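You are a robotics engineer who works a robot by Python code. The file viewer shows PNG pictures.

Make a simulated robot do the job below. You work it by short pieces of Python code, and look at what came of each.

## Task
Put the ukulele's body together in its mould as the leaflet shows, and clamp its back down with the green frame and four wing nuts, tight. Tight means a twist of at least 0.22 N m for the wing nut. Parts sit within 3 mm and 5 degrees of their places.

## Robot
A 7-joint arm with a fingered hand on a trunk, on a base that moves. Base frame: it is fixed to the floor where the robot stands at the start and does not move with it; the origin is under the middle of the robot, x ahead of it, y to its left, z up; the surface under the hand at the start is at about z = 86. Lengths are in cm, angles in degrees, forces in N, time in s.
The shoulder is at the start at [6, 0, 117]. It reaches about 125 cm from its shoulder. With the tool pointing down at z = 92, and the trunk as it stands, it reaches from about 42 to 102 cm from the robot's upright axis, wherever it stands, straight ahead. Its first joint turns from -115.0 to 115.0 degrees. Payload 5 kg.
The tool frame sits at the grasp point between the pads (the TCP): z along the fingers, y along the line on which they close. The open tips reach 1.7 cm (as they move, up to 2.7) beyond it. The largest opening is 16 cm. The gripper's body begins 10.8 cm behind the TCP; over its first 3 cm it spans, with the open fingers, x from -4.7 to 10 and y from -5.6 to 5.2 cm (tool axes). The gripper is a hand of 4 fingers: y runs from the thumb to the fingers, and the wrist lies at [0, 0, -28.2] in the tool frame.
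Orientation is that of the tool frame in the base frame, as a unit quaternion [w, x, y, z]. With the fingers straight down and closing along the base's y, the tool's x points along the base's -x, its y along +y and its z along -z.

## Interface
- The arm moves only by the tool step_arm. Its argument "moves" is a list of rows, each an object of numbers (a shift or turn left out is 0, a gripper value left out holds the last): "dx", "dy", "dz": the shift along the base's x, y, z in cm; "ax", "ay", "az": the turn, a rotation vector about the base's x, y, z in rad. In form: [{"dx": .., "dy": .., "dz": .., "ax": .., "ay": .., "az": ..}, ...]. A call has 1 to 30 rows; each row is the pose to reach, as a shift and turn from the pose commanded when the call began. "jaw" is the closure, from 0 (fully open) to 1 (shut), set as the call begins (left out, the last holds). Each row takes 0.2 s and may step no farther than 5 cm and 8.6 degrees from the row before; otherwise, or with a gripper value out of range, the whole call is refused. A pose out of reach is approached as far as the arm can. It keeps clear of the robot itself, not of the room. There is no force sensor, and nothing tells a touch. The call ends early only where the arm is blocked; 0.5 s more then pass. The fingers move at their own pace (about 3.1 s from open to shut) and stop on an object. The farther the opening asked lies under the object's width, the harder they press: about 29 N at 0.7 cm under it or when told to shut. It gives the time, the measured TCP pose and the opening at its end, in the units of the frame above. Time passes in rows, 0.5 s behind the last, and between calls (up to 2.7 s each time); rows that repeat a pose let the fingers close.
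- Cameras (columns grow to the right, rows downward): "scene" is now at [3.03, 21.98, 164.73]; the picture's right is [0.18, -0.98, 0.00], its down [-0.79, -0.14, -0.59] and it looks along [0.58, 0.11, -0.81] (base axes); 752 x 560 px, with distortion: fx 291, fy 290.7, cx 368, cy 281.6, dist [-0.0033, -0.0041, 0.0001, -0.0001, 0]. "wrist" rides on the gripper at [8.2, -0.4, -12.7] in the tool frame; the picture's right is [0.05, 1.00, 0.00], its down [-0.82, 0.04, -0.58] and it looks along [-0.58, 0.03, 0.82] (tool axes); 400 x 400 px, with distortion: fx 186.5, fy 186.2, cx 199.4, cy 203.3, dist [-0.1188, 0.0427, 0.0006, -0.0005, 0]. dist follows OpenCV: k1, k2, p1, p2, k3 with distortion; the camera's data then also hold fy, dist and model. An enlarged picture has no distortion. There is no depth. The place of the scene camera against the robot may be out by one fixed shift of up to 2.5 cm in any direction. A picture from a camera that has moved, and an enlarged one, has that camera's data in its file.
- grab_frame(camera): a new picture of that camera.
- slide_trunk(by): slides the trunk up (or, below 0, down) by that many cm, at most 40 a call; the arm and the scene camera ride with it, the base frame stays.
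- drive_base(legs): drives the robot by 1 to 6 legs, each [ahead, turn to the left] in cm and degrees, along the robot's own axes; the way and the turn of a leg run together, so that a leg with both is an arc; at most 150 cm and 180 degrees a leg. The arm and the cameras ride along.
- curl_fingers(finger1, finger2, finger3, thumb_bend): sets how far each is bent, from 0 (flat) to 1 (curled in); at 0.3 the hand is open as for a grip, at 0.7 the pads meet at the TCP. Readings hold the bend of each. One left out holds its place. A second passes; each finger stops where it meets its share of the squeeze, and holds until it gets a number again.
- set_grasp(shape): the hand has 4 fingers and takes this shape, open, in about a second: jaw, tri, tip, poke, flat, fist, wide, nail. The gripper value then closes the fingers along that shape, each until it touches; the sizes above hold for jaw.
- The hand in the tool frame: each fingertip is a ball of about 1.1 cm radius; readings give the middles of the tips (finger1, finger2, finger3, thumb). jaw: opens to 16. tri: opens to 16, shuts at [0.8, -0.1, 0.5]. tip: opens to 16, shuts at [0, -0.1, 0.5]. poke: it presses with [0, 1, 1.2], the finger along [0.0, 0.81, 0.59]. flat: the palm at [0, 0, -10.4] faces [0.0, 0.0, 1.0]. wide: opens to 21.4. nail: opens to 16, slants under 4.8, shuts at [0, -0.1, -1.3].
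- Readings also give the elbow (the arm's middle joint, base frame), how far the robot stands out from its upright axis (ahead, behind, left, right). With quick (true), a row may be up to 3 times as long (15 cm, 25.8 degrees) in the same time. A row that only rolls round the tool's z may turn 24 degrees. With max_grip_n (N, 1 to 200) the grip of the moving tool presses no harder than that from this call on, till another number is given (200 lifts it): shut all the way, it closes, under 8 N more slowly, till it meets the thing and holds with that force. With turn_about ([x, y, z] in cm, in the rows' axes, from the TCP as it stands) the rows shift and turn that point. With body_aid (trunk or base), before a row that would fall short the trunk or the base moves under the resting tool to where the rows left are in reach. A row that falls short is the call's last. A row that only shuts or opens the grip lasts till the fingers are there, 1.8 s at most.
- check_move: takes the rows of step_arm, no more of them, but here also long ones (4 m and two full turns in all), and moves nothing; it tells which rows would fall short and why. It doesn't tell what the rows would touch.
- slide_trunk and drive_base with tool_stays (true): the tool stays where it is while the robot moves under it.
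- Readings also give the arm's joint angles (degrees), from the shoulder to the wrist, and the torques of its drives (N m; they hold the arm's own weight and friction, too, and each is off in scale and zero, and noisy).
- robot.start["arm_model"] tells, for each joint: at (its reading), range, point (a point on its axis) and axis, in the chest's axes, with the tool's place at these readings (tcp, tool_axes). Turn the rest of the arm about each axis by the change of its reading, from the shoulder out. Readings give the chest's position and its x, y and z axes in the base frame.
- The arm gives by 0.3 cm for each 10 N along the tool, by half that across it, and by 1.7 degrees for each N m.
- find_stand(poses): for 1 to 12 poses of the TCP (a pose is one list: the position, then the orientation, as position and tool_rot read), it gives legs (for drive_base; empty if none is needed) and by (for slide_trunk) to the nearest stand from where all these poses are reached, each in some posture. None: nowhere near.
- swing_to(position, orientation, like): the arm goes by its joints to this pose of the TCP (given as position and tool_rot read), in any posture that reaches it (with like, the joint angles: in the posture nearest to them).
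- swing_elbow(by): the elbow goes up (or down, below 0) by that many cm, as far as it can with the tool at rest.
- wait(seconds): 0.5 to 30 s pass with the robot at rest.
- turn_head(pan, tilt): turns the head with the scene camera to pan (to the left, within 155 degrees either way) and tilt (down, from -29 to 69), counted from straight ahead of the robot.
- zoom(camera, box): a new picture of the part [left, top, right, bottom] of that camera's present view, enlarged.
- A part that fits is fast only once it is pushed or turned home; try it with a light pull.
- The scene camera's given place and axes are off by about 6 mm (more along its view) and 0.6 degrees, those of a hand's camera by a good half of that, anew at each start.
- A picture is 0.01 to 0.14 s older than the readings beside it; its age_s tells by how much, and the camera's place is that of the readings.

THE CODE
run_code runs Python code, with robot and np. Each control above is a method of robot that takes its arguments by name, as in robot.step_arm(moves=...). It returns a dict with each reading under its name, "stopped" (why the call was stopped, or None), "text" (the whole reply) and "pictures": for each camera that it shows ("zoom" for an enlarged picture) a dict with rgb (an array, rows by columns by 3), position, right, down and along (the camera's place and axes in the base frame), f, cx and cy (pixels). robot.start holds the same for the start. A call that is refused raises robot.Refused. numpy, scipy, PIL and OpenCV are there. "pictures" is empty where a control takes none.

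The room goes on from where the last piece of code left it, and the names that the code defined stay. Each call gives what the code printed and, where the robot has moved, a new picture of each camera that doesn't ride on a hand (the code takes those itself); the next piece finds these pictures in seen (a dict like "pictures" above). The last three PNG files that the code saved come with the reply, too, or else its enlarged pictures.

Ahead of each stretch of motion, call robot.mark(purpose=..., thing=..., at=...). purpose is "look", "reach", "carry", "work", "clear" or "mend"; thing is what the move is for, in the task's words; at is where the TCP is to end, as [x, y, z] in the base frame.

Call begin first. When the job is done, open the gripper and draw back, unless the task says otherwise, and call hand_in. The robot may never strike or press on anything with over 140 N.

Request:
begin()

```text
The code runs in /workdir/runs/start0.
t: 0.0
position: [61.06, 35.69, 113.43]
tool_rot: [0.0, 0.0, 1.0, -0.001]
finger_gap: 15.99
shape: jaw
bend: [0.3, 0.3, 0.3, 0.3]
fingertips: [[2.99, 9.03, 0.7], [0.04, 8.98, 0.74], [-3.09, 8.98, 0.66], [-0.04, -9.13, 0.39]]
joint angles: [-11.4, 25.5, 28.3, 97.1, -13.5, 60.8, -45.9]
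joint torques: [-2.12, -31.77, 6.08, -13.99, -0.03, 0.13, 0.11]
elbow: [29.98, 7.11, 160.43]
trunk travel left (down, up): [-52.5, 46.5]
robot x, y, heading: [0.14, 0.19, 0.1]
stands out: [67.7, 31.0, 45.9, 35.0]
chest position: [-0.02, 0.07, 117.03]
chest axes: [[1.0, 0.0, -0.0001], [0.0, 1.0, -0.0002], [0.0001, 0.0002, 1.0]]
head pan, tilt: [10.3, 53.7]
at 0 s; pictures: scene
```

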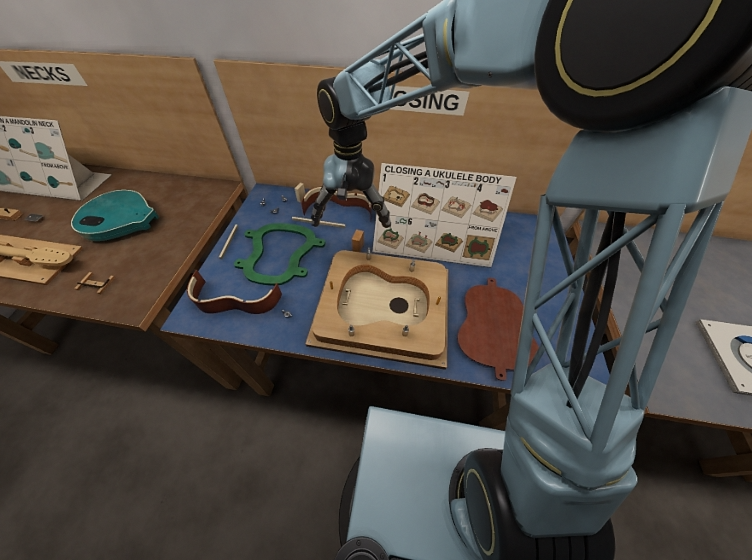

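```python
from PIL import Image
import os, json
print(robot.start.keys())
print(robot.start['arm_model'])
def save(p,name):
    Image.fromarray(p['rgb']).save(name)
r=robot.zoom(camera='scene',box=[370,155,520,275])
print(r['text'])
z=r['pictures']['zoom']; print(z['rgb'].shape, {k:v for k,v in z.items() if k!='rgb'})
save(z,'leaf.png')
r=robot.zoom(camera='scene',box=[170,170,380,345])
save(r['pictures']['zoom'],'left.png')
r=robot.zoom(camera='scene',box=[295,225,545,395])
save(r['pictures']['zoom'],'mould.png')
```

```text
dict_keys(['stopped', 'text', 't', 'position', 'tool_rot', 'finger_gap', 'shape', 'bend', 'fingertips', 'joint angles', 'joint torques', 'elbow', 'trunk travel left (down, up)', 'robot x, y, heading', 'stands out', 'chest position', 'chest axes', 'head pan, tilt', 'pictures', 'arm_model'])
{'at': [-11.45, 25.49, 28.33, 97.11, -13.49, 60.82, -45.95], 'range': [[-112.0, 112.0], [-18.0, 155.0], [-147.0, 147.0], [2.0, 147.0], [-164.0, 164.0], [-115.0, 115.0], [-172.0, 172.0]], 'point': [[5.99, -0.02, -9.99], [5.99, -0.02, 0.01], [12.31, 1.25, 13.53], [30.0, 6.92, 43.44], [41.42, 16.58, 39.92], [61.07, 35.62, 24.64], [61.07, 35.62, 17.64]], 'axis': [[0.0001, 0.0002, -1.0], [-0.1985, 0.9801, 0.0002], [0.4217, 0.0852, 0.9027], [-0.5946, 0.7776, 0.2043], [0.6271, 0.6076, -0.4874], [-0.6956, 0.7185, 0.0006], [-0.0002, 0.0006, -1.0]], 'slides': [False, False, False, False, False, False, False], 'tcp': [61.07, 35.64, -3.53], 'tool_axes': [[-1.0, -0.0004, 0.0002], [-0.0004, 1.0, 0.0006], [-0.0002, 0.0006, -1.0]]}
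4.65 times; it has an f, cx and cy of its own
(561, 752, 3) {'position': array([  3.03,  21.98, 164.73]), 'right': array([ 1.781e-01, -9.840e-01,  2.000e-04]), 'down': array([-0.7931, -0.1437, -0.5919]), 'along': array([ 0.5824,  0.1053, -0.806 ]), 'f': 1353.9, 'cx': 16.7, 'cy': 591.4, 'age_s': 0.039}
at 0 s; pictures: leaf.png, left.png, mould.png
```

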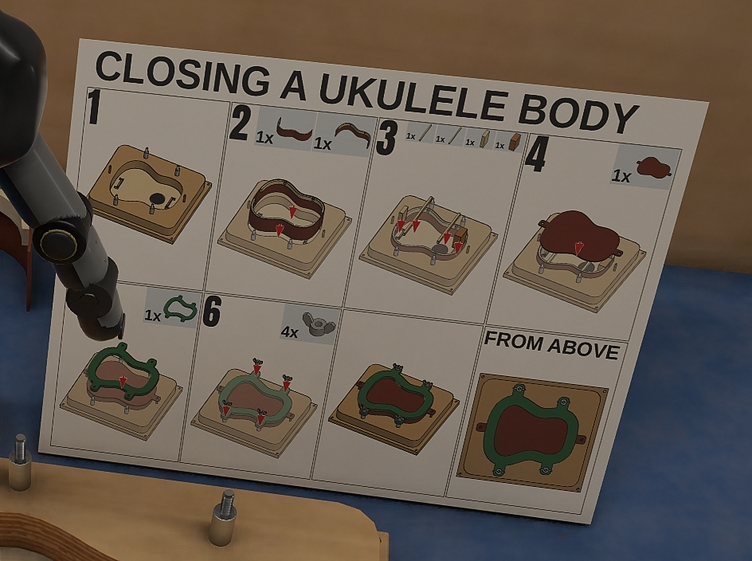

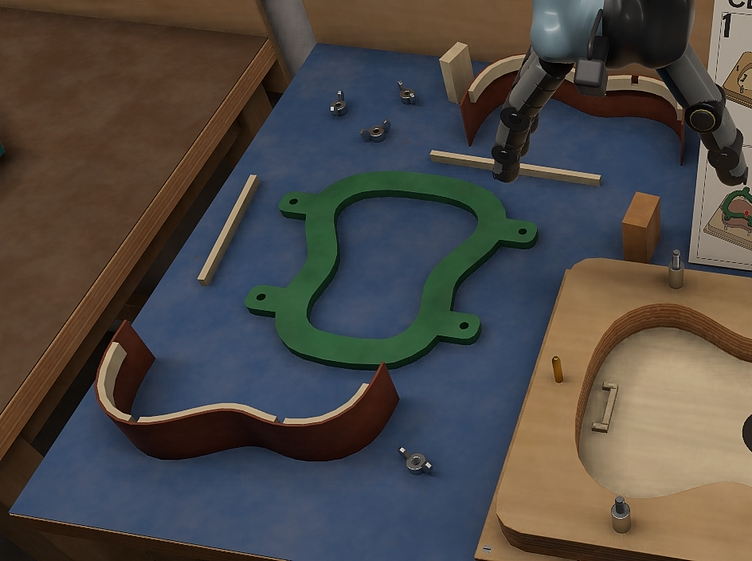

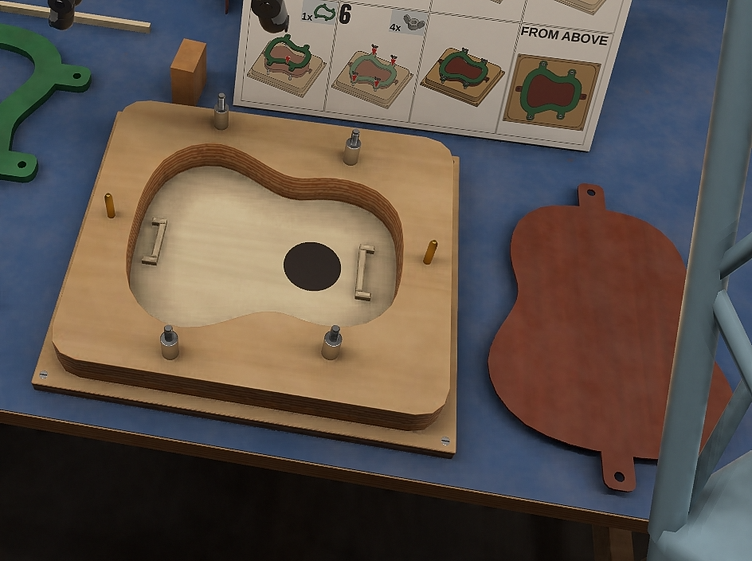

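```python
import cv2
def Z(box,name,cam='scene',up=1):
    r=robot.zoom(camera=cam,box=box)
    p=r['pictures']['zoom']
    im=Image.fromarray(p['rgb'])
    if up!=1: im=im.resize((int(im.width*up),int(im.height*up)),Image.LANCZOS)
    im.save(name); return p
Z([378,172,448,222],'a.png',up=1.6)
Z([440,175,510,225],'b.png',up=1.6)
Z([428,218,498,268],'c.png',up=1.6)
```

```text
at 0 s; pictures: a.png, b.png, c.png
```

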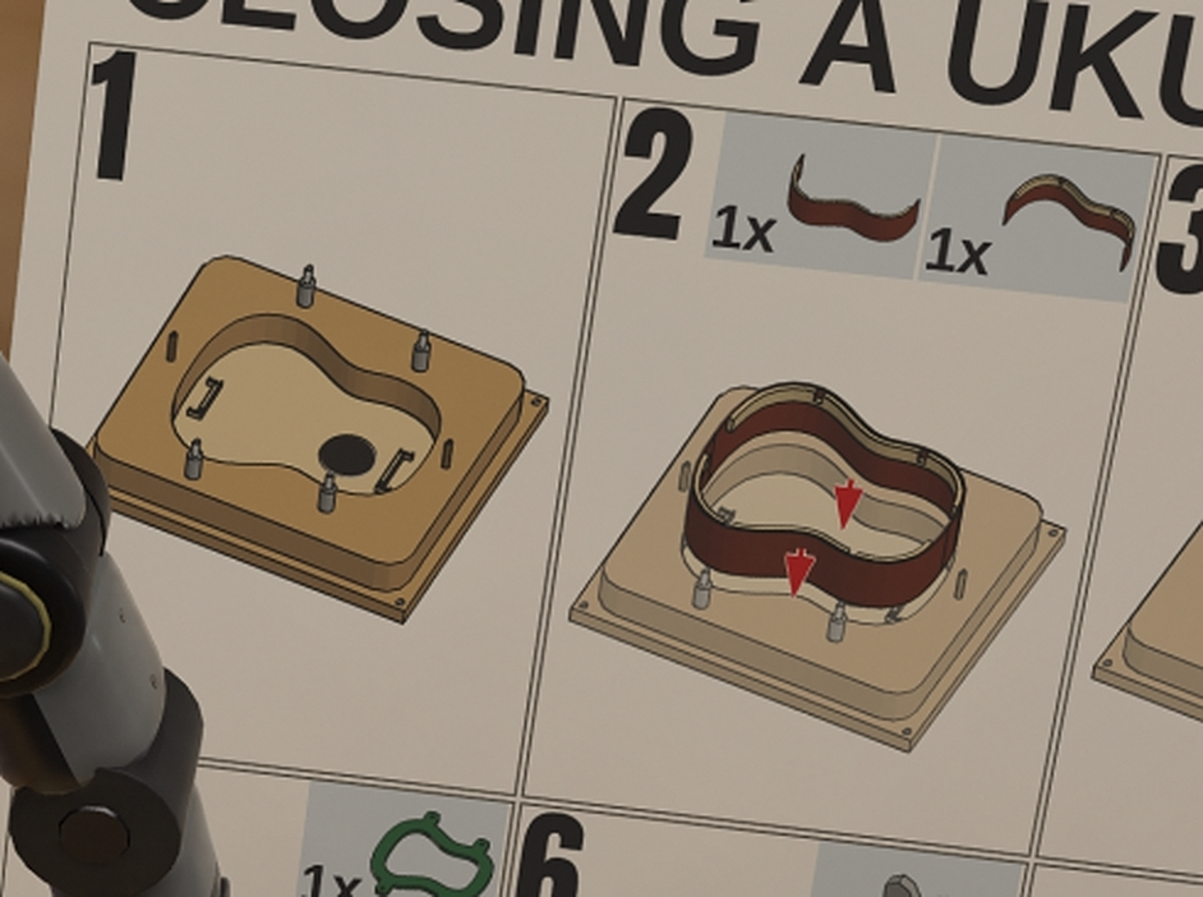

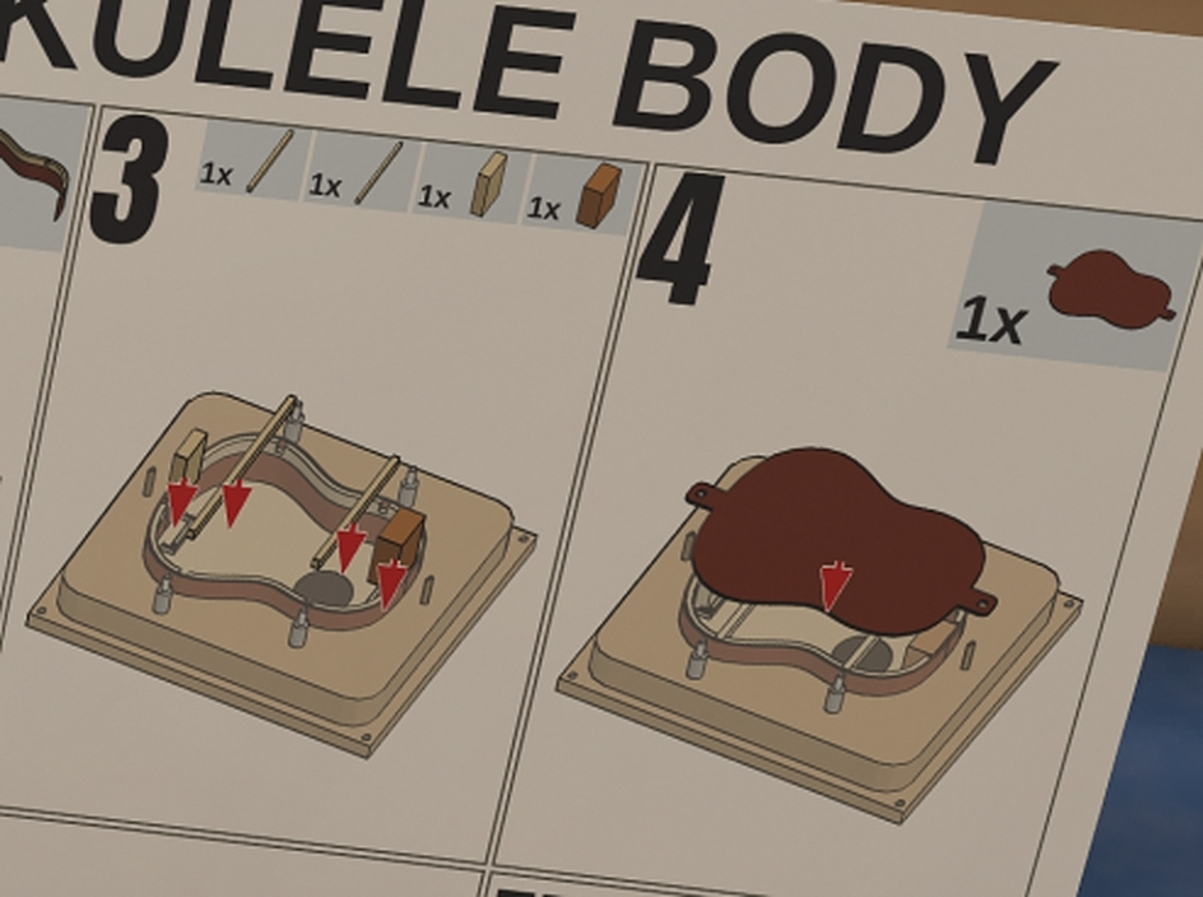

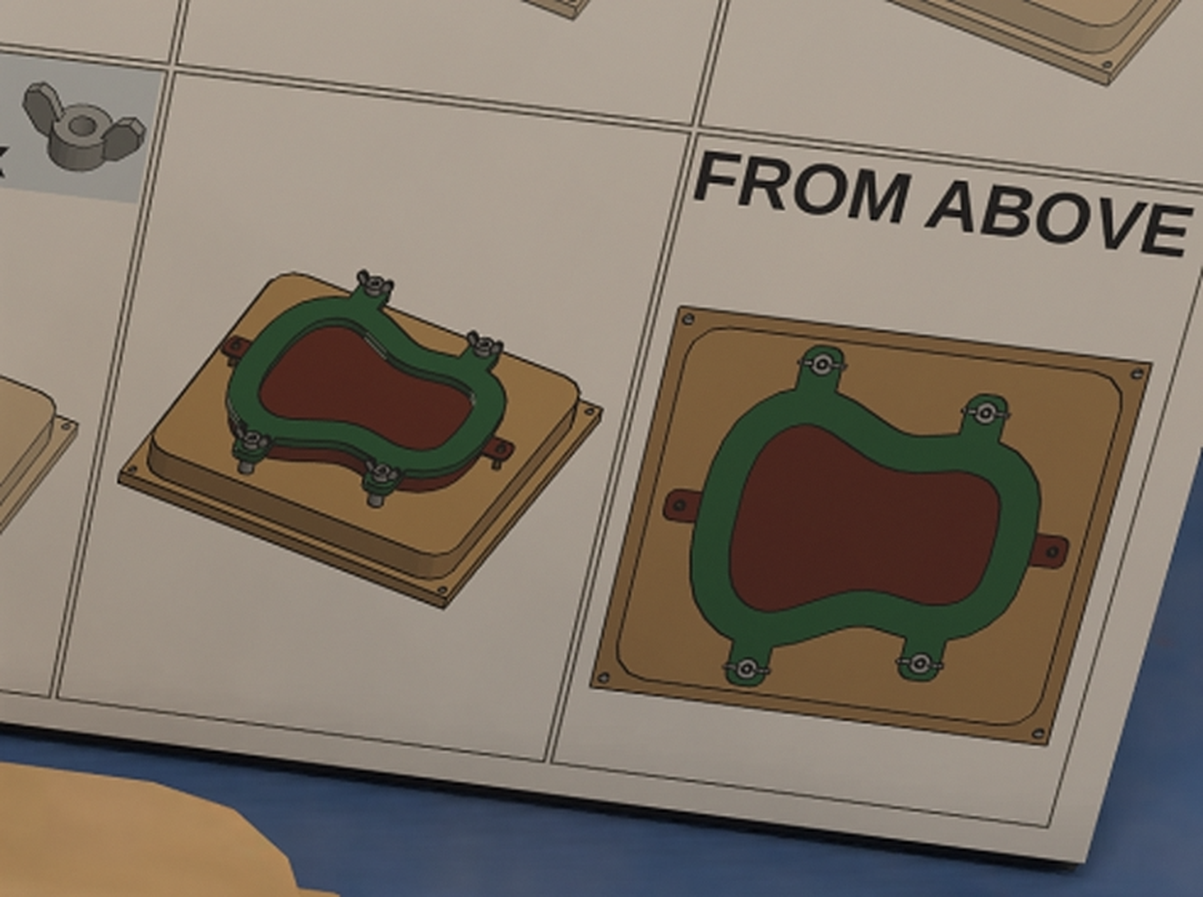

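```python
r=robot.grab_frame(camera='wrist')
print(r['text'])
w0=r['pictures']['wrist']; print({k:v for k,v in w0.items() if k!='rgb'})
Image.fromarray(w0['rgb']).resize((1000,1000),Image.LANCZOS).save('a.png')
Z([180,255,305,330],'b.png',up=1.6)
Z([250,175,375,268],'c.png',up=1.6)
print({k:v for k,v in robot.start['pictures']['scene'].items() if k!='rgb'})
```

```text
taken
{'position': array([ 52.75,  35.18, 126.23]), 'right': array([-5.130e-02,  9.986e-01, -2.000e-04]), 'down': array([0.8156, 0.042 , 0.5771]), 'along': array([ 0.5764,  0.0294, -0.8167]), 'f': 186.5, 'cx': 199.4, 'cy': 203.3, 'fy': 186.2, 'dist': array([-0.1188,  0.0427,  0.0006, -0.0005,  0.    ]), 'model': 'radial', 'age_s': 0.054}
{'position': array([  3.03,  21.98, 164.73]), 'right': array([ 1.781e-01, -9.840e-01,  2.000e-04]), 'down': array([-0.7931, -0.1437, -0.5919]), 'along': array([ 0.5824,  0.1053, -0.806 ]), 'f': 291.0, 'cx': 368.0, 'cy': 281.6, 'fy': 290.7, 'dist': array([-0.0033, -0.0041,  0.0001, -0.0001,  0.    ]), 'model': 'radial', 'age_s': 0.039}
at 0 s; pictures: a.png, b.png, c.png
```

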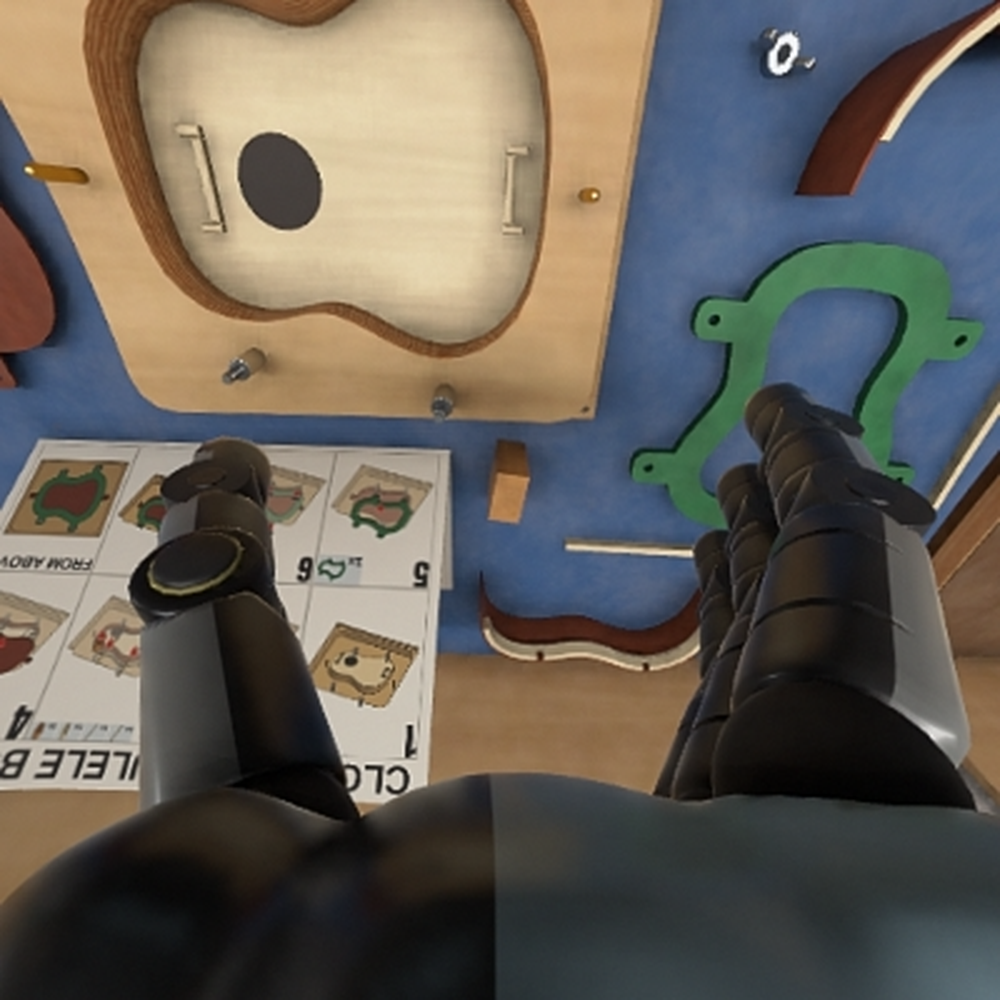

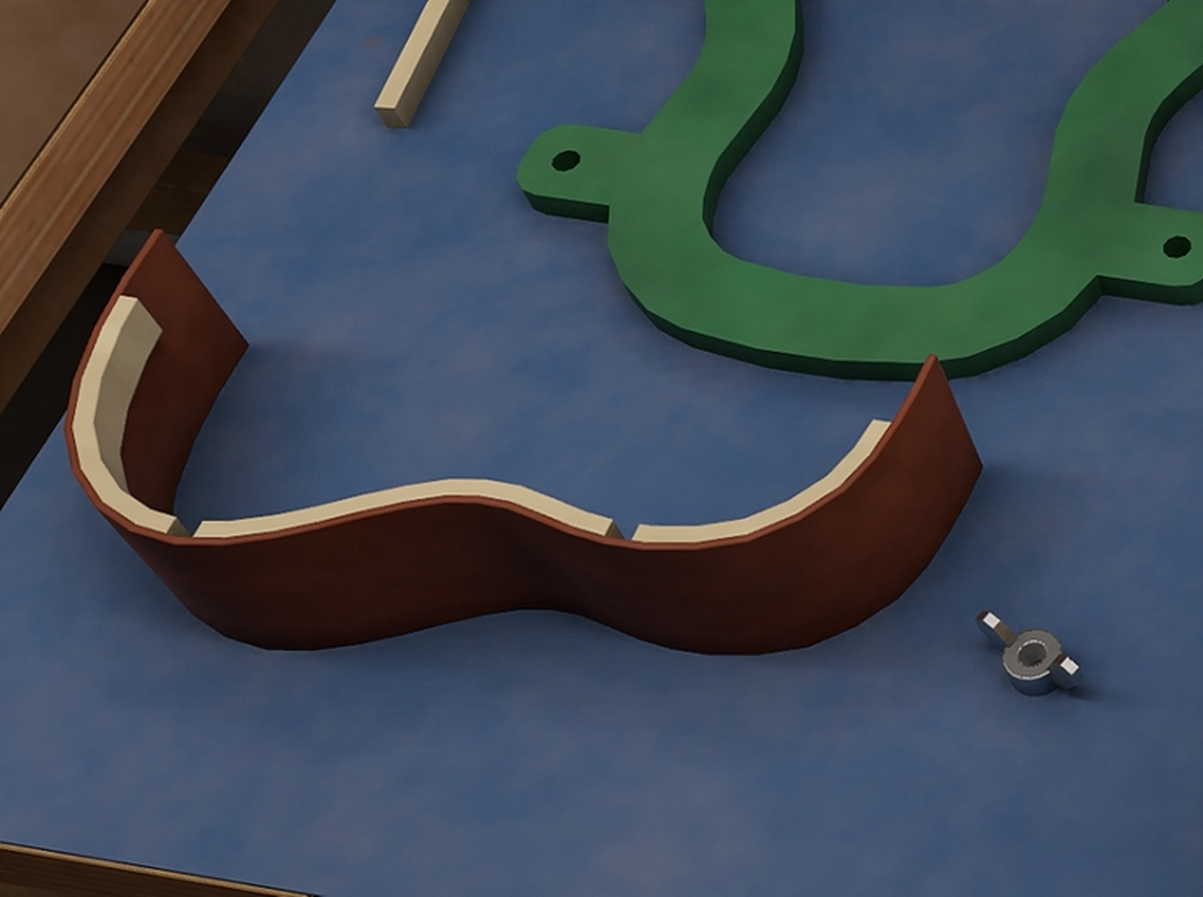

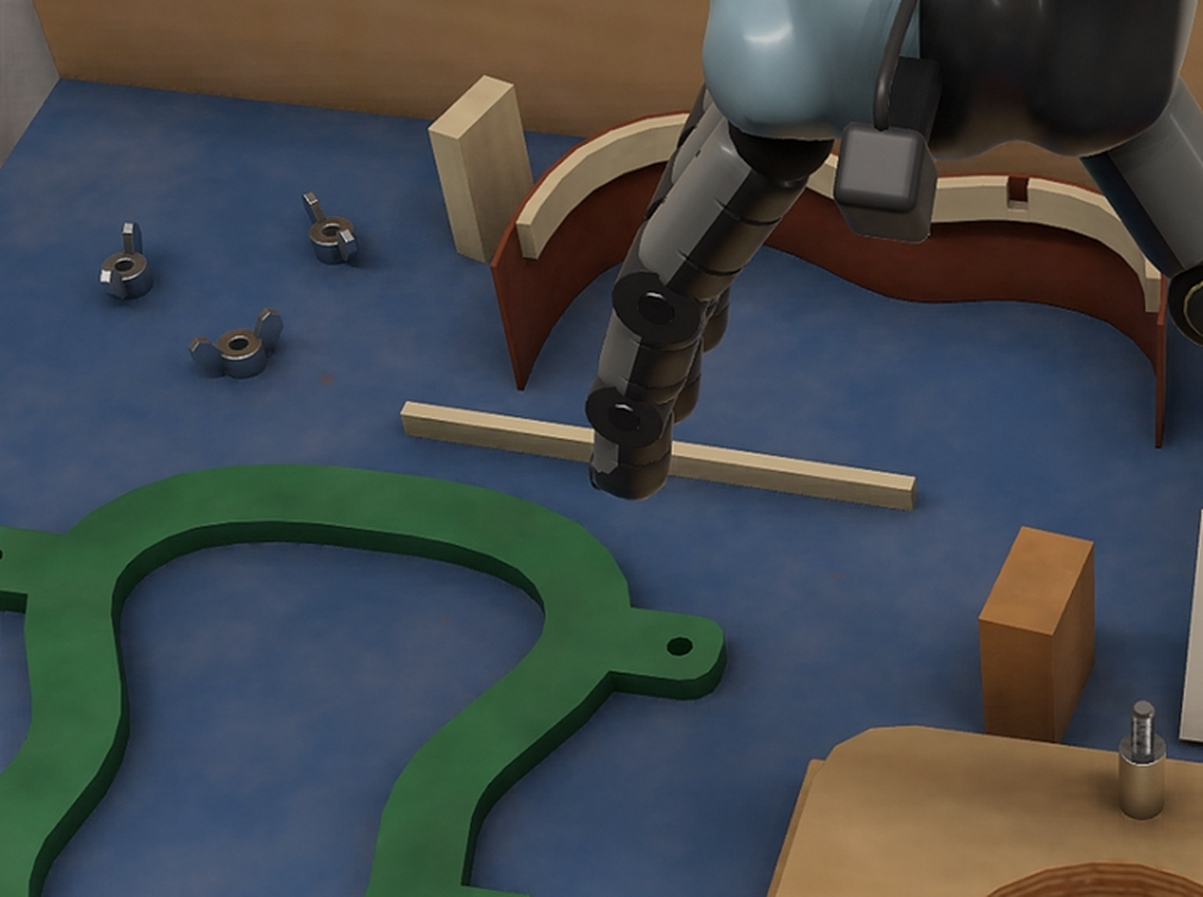

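```python
import time, pickle
t0=time.time()
r=robot.zoom(camera='wrist',box=[100,0,200,100]); p=r['pictures']['zoom']
print(time.time()-t0,r['text'],p['rgb'].shape,{k:v for k,v in p.items() if k!='rgb'}); print(r.keys())
save(p,'a.png')
r=robot.zoom(camera='wrist',box=[160,40,226,106]); p=r['pictures']['zoom']
print(time.time()-t0,r['text'],p['rgb'].shape,{k:v for k,v in p.items() if k!='rgb'})
save(p,'b.png')
r=robot.zoom(camera='scene',box=[310,240,435,333]); p=r['pictures']['zoom']
print(time.time()-t0,r['text'],p['rgb'].shape,{k:v for k,v in p.items() if k!='rgb'})
save(p,'c.png')
print(os.listdir('.'))
```

```text
0.3486485481262207 3.47 times; it has an f, cx and cy of its own (400, 400, 3) {'position': array([ 52.75,  35.18, 126.23]), 'right': array([-5.130e-02,  9.986e-01, -2.000e-04]), 'down': array([0.8156, 0.042 , 0.5771]), 'along': array([ 0.5764,  0.0294, -0.8167]), 'f': 647.9, 'cx': 386.0, 'cy': 772.6, 'age_s': 0.054}
dict_keys(['stopped', 'text', '3.47 times; it has an f, cx and cy of its own', 'pictures'])
0.7162630558013916 5.24 times; it has an f, cx and cy of its own (400, 400, 3) {'position': array([ 52.75,  35.18, 126.23]), 'right': array([-5.130e-02,  9.986e-01, -2.000e-04]), 'down': array([0.8156, 0.042 , 0.5771]), 'along': array([ 0.5764,  0.0294, -0.8167]), 'f': 977.6, 'cx': 235.8, 'cy': 927.9, 'age_s': 0.054}
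1.450822353363037 6.01 times; it has an f, cx and cy of its own (561, 752, 3) {'position': array([  3.03,  21.98, 164.73]), 'right': array([ 1.781e-01, -9.840e-01,  2.000e-04]), 'down': array([-0.7931, -0.1437, -0.5919]), 'along': array([ 0.5824,  0.1053, -0.806 ]), 'f': 1749.7, 'cx': 348.7, 'cy': 250.8, 'age_s': 0.039}
['now.json', '.link', 'leaf.png', '.new', 'a.png', '.mark', 'c.png', '.shown', 'printed.txt', 'left.png', 'pics', 'b.png', 'mould.png']
at 0 s; pictures: a.png, b.png, c.png
```

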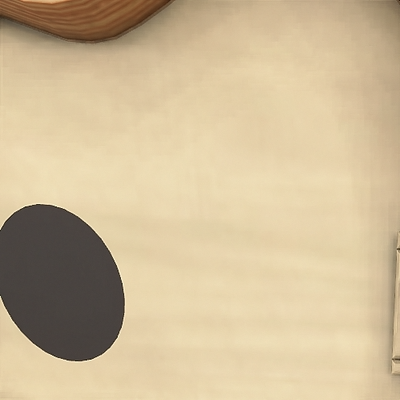

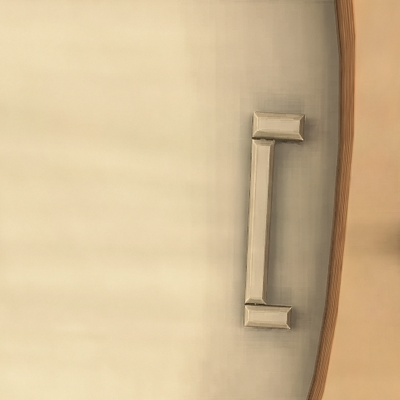

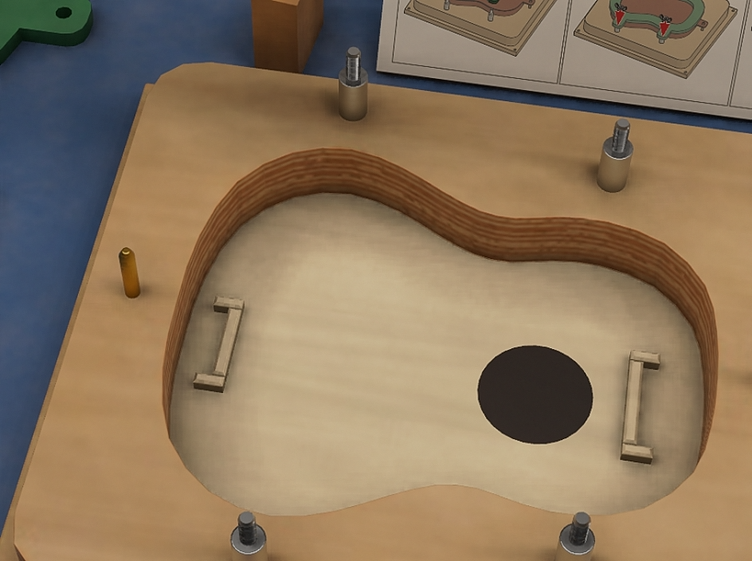

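```python
lib = r'''
import numpy as np, cv2, pickle, time
from PIL import Image, ImageDraw
from scipy.spatial.transform import Rotation as Rot
from scipy.optimize import least_squares
np.set_printoptions(precision=3,suppress=True,linewidth=160)
def q2R(q): return Rot.from_quat([q[1],q[2],q[3],q[0]]).as_matrix()
def R2q(R):
    q=Rot.from_matrix(R).as_quat(); return [float(q[3]),float(q[0]),float(q[1]),float(q[2])]
def orth(R):
    U,_,Vt=np.linalg.svd(R); return U@Vt
def rv(v): return Rot.from_rotvec(np.array(v,float)).as_matrix()
def Rz(d): return rv([0,0,np.radians(d)])
class View:
    def __init__(s,img,pos,R,f,cx,cy,cam):
        s.img=img; s.pos0=np.array(pos,float); s.R0=orth(np.array(R,float)); s.f=f; s.cx=cx; s.cy=cy; s.cam=cam
        s.pos=s.pos0.copy(); s.R=s.R0.copy()
    def proj(s,P):
        P=np.asarray(P,float); c=(P-s.pos)@s.R.T
        return np.stack([s.f*c[...,0]/c[...,2]+s.cx,s.f*c[...,1]/c[...,2]+s.cy],-1)
    def ray(s,uv):
        uv=np.asarray(uv,float)
        d=np.stack([(uv[...,0]-s.cx)/s.f,(uv[...,1]-s.cy)/s.f,np.ones(uv.shape[:-1])],-1)@s.R
        return d/np.linalg.norm(d,axis=-1,keepdims=True)
    def onz(s,uv,z):
        d=s.ray(uv); t=(z-s.pos[2])/d[...,2]; return s.pos+d*t[...,None]
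def tri(obs):
    A=np.zeros((3,3)); b=np.zeros(3)
    for v,uv in obs:
        d=v.ray(uv); M=np.eye(3)-np.outer(d,d); A+=M; b+=M@v.pos
    P=np.linalg.solve(A,b)
    return P,[float(np.linalg.norm(np.cross(P-v.pos,v.ray(uv)))) for v,uv in obs]
def mosaic(robot,cam,box=None,step=None):
    if cam=='wrist':
        box=box or [0,0,400,400]; sw=sh=step or 72; F=900.
    else:
        box=box or [150,165,560,400]; sw,sh=125,93; F=1746.
    def starts(a,b,w):
        if b-a<=w: return [a]
        n=int(np.ceil((b-a-w)/(w*0.92)))+1
        return np.linspace(a,b-w,n)
    T=[]
    for y in starts(box[1],box[3],sh):
        for x in starts(box[0],box[2],sw):
            T.append(robot.zoom(camera=cam,box=[float(x),float(y),float(x+sw),float(y+sh)])['pictures']['zoom'])
    ext=np.array([[(-p['cx'])/p['f'],(-p['cy'])/p['f'],(p['rgb'].shape[1]-p['cx'])/p['f'],(p['rgb'].shape[0]-p['cy'])/p['f']] for p in T])
    x0,y0=ext[:,0].min(),ext[:,1].min(); x1,y1=ext[:,2].max(),ext[:,3].max()
    W=int((x1-x0)*F); H=int((y1-y0)*F); cx=-x0*F; cy=-y0*F
    acc=np.zeros((H,W,3),np.float32); wt=np.zeros((H,W),np.float32)
    for p in T:
        k=F/p['f']; h,w=p['rgb'].shape[:2]
        M=np.array([[k,0,cx-k*p['cx']],[0,k,cy-k*p['cy']]])
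        yy,xx=np.mgrid[0:h,0:w]; m=(np.minimum(np.minimum(xx,w-1-xx),np.minimum(yy,h-1-yy)).astype(np.float32))**2
        im=cv2.warpAffine(p['rgb'],M,(W,H),flags=cv2.INTER_CUBIC,borderMode=cv2.BORDER_REPLICATE); mm=cv2.warpAffine(m,M,(W,H))
        acc+=im*mm[...,None]; wt+=mm
    img=np.clip(acc/np.maximum(wt,1e-6)[...,None],0,255).astype(np.uint8)
    p=T[0]
    return View(img,p['position'],[p['right'],p['down'],p['along']],F,cx,cy,cam)
def crop(v,box,name=None,size=1100,pts=None,lines=None,gain=1.0,grid=True):
    x0,y0,x1,y1=box; k=size/max(x1-x0,y1-y0); W=int((x1-x0)*k); H=int((y1-y0)*k)
    M=np.array([[k,0,-k*x0],[0,k,-k*y0]],float)
    src=v.img if k>0.7 else cv2.GaussianBlur(v.img,(0,0),0.4/k)
    a=cv2.warpAffine(src,M,(W,H),flags=cv2.INTER_CUBIC)
    if gain!=1.0: a=(255*(a/255.)**(1/gain)).astype(np.uint8)
    im=Image.fromarray(a); d=ImageDraw.Draw(im)
    if grid:
        st=[s for s in (5,10,20,50,100,200,500) if s*k>=55][0]
        for x in range(int(np.ceil(x0/st)*st),int(x1),st):
            d.line([((x-x0)*k,0),((x-x0)*k,8)],fill=(255,255,0)); d.text(((x-x0)*k+2,8),str(x),fill=(255,255,0))
            for y in range(int(np.ceil(y0/st)*st),int(y1),st): d.point([((x-x0)*k,(y-y0)*k)],fill=(255,255,0))
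        for y in range(int(np.ceil(y0/st)*st),int(y1),st):
            d.line([(0,(y-y0)*k),(8,(y-y0)*k)],fill=(255,255,0)); d.text((10,(y-y0)*k-5),str(y),fill=(255,255,0))
    cols=[(255,0,255),(0,255,255),(0,255,0),(255,128,0),(255,0,0),(255,255,255)]
    if pts is not None:
        for u,w in np.array(pts).reshape(-1,2):
            X=(u-x0)*k; Y=(w-y0)*k
            for a,b in ((-7,-2),(2,7)):
                d.line([(X+a,Y),(X+b,Y)],fill=(255,0,255)); d.line([(X,Y+a),(X,Y+b)],fill=(255,0,255))
    if lines is not None:
        for i,L in enumerate(lines):
            d.line([((u-x0)*k,(w-y0)*k) for u,w in L],fill=cols[i%6])
    if name: im.save(name)
    return im
def full(v,name,size=1200,**k): return crop(v,[0,0,v.img.shape[1],v.img.shape[0]],name,size,**k)
def sheet(ims,name,cols=3):
    w=max(i.width for i in ims); h=max(i.height for i in ims); rows=(len(ims)+cols-1)//cols
    S=Image.new('RGB',(cols*(w+4),rows*(h+4)))
    for n,i in enumerate(ims): S.paste(i,((n%cols)*(w+4),(n//cols)*(h+4)))
    S.save(name)
def ortho(v,z,xr,yr,name=None,size=1100,lines=None,pts=None,gain=1.0,raw=False):
    # picture: up = +x, left = +y
    k=size/max(xr[1]-xr[0],yr[1]-yr[0]); W=int((yr[1]-yr[0])*k); H=int((xr[1]-xr[0])*k)
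    jj,ii=np.meshgrid(np.arange(W),np.arange(H)); P=np.stack([xr[1]-ii/k,yr[1]-jj/k,np.full(ii.shape,float(z))],-1)
    uv=v.proj(P).astype(np.float32); a=cv2.remap(v.img,uv[...,0],uv[...,1],cv2.INTER_CUBIC)
    if raw: return a,k
    if gain!=1.0: a=(255*(a/255.)**(1/gain)).astype(np.uint8)
    im=Image.fromarray(a); d=ImageDraw.Draw(im)
    st=[s for s in (0.5,1,2,5,10) if s*k>=45][0]
    xs=np.arange(np.ceil(xr[0]/st)*st,xr[1],st); ys=np.arange(np.ceil(yr[0]/st)*st,yr[1],st)
    for x in xs: d.text((2,(xr[1]-x)*k-5),'%g'%x,fill=(255,255,0))
    for y in ys: d.text(((yr[1]-y)*k-6,2),'%g'%y,fill=(255,255,0))
    for x in xs:
        for y in ys:
            X=(yr[1]-y)*k; Y=(xr[1]-x)*k; d.line([(X-1,Y),(X+1,Y)],fill=(255,255,0)); d.line([(X,Y-1),(X,Y+1)],fill=(255,255,0))
    cols=[(255,0,255),(0,255,255),(0,255,0),(255,128,0),(255,0,0),(255,255,255)]
    if lines is not None:
        for i,L in enumerate(lines): d.line([((yr[1]-p[1])*k,(xr[1]-p[0])*k) for p in L],fill=cols[i%6])
    if pts is not None:
        for p in pts:
            X=(yr[1]-p[1])*k; Y=(xr[1]-p[0])*k
            for a,b in ((-7,-2),(2,7)):
                d.line([(X+a,Y),(X+b,Y)],fill=(255,0,255)); d.line([(X,Y+a),(X,Y+b)],fill=(255,0,255))
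    if name: im.save(name)
    return im
'''
open('mylib.py','w').write(lib); exec(lib)
V={}
t0=time.time()
V['s0']=mosaic(robot,'scene'); V['w0']=mosaic(robot,'wrist'); print(time.time()-t0)
for k in V: print(k,V[k].img.shape,V[k].cx,V[k].cy)
V['w0'].tp=np.array(robot.start['position']); V['w0'].tq=robot.start['tool_rot']
print(robot.start['position'],robot.start['tool_rot'])
full(V['s0'],'a.png',1600); full(V['w0'],'b.png',1400)
```

```text
26.85429835319519
s0 (1419, 2470, 3) 1313.8705259523538 704.3077454252503
w0 (2107, 2104, 3) 1047.210778309765 1073.3169313352719
[61.06, 35.69, 113.43] [0.0, 0.0, 1.0, -0.001]
at 0 s; pictures: a.png, b.png
```

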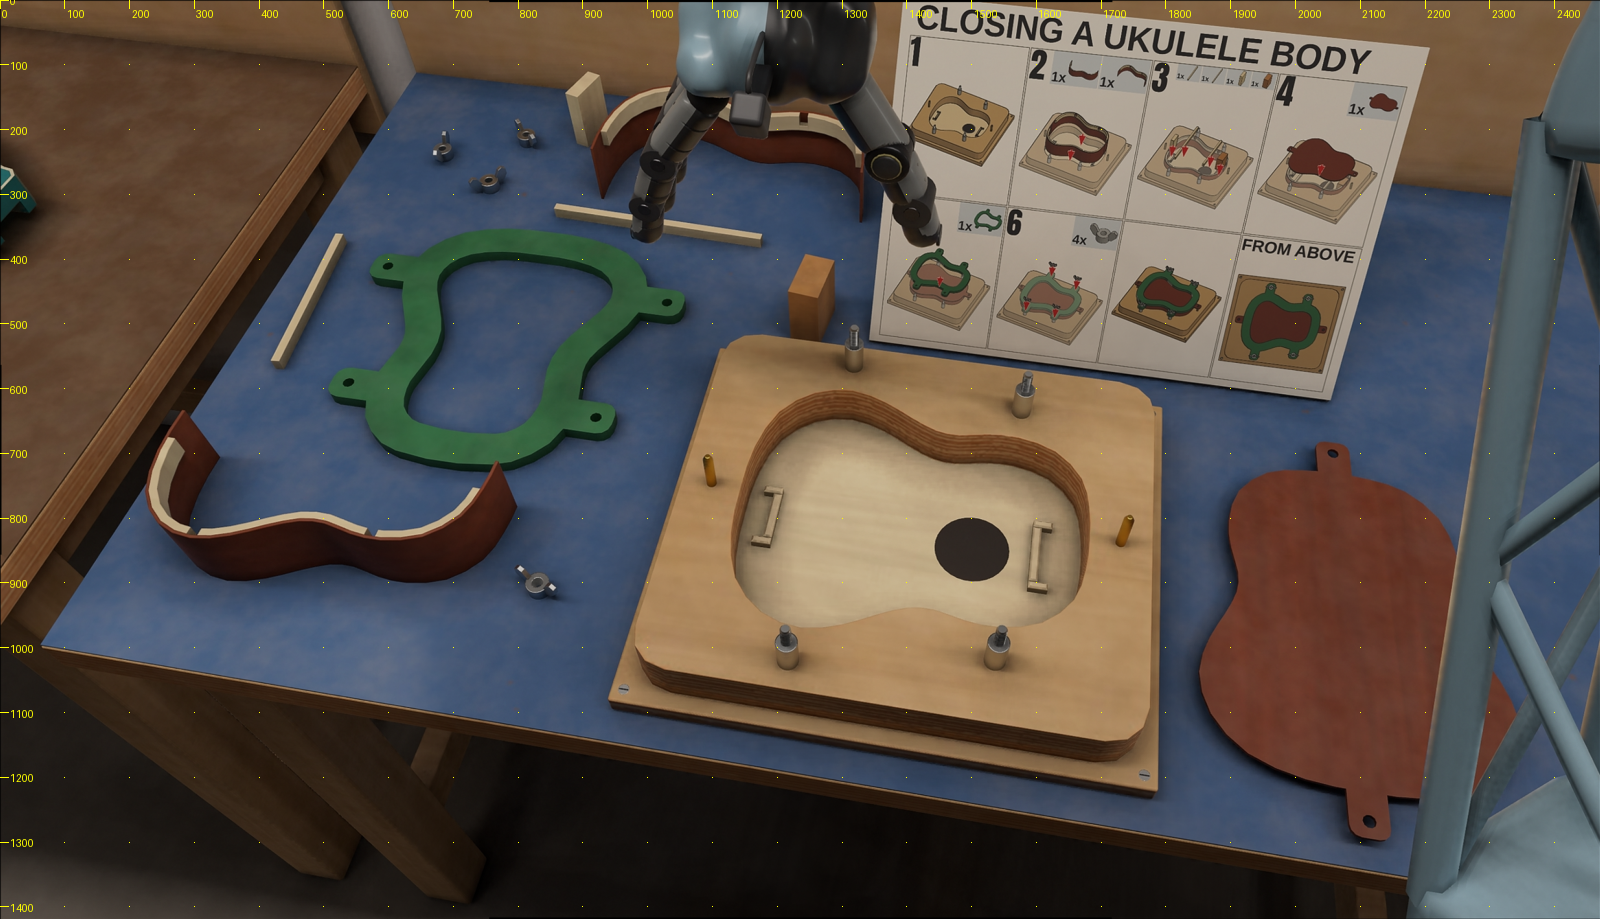

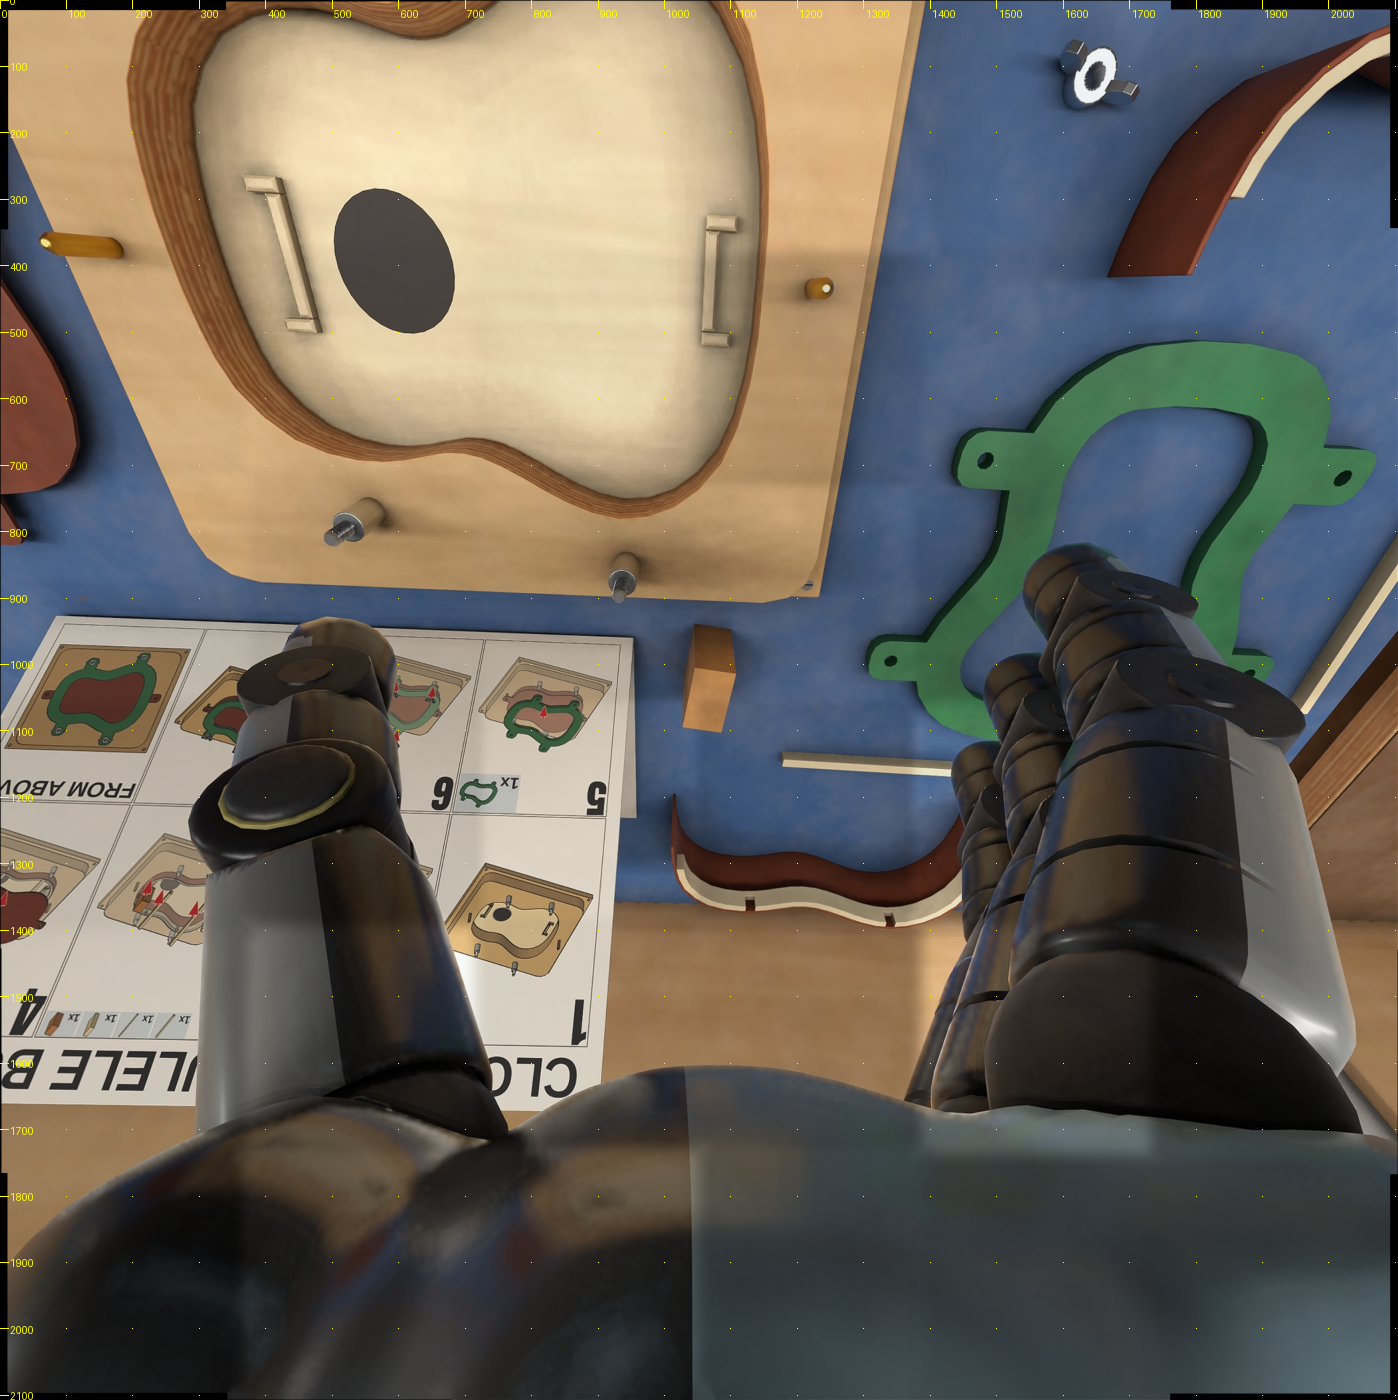

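```python
def picks(v,d,name,r=25,size=300,cols=4,gain=1.2):
    ims=[]
    for k,(u,w) in d.items():
        im=crop(v,[u-r,w-r,u+r,w+r],size=size,pts=[(u,w)],gain=gain); ImageDraw.Draw(im).text((size//2-30,size-14),'%s %.1f,%.1f'%(k,u,w),fill=(0,255,255)); ims.append(im)
    sheet(ims,name,cols)
O={}
O['s0']=dict(fA=(920,645),fB=(538,591),fC=(1030,467),pinL=(1092,706),pinR=(1744,798),sFL=(1319,506),sFR=(1587,580),nb1=(1218,451),nb2=(1264,458),nb3=(1288,402),nb4=(1244,394),br=(1175,364),nut0=(830,899),sideT=(769,714),sideB=(797,782),leaf=(1343,525),leaf2=(2053,617),side2B=(1329,342),base=(1111,538),notch=(1240,188))
O['w0']=dict(fA=(1484,692),fB=(2022,719),fC=(1341,995),pinL=(1243,433),pinR=(68,365),sFL=(931,897),sFR=(497,810),nb1=(1106,1013),nb2=(1041,1008),nb3=(1028,1095),nb4=(1086,1101),br=(1179,1143),nut0=(1648,112),sideT=(1793,412),sideB=(1667,415),leaf=(953,959),leaf2=(85,927),side2B=(1015,1195),base=(1233,898),notch=(1129,1352))
picks(V['s0'],O['s0'],'a.png',r=20,size=280,cols=5); picks(V['w0'],O['w0'],'b.png',r=20,size=280,cols=5)
```

```text
at 0 s; pictures: a.png, b.png
```

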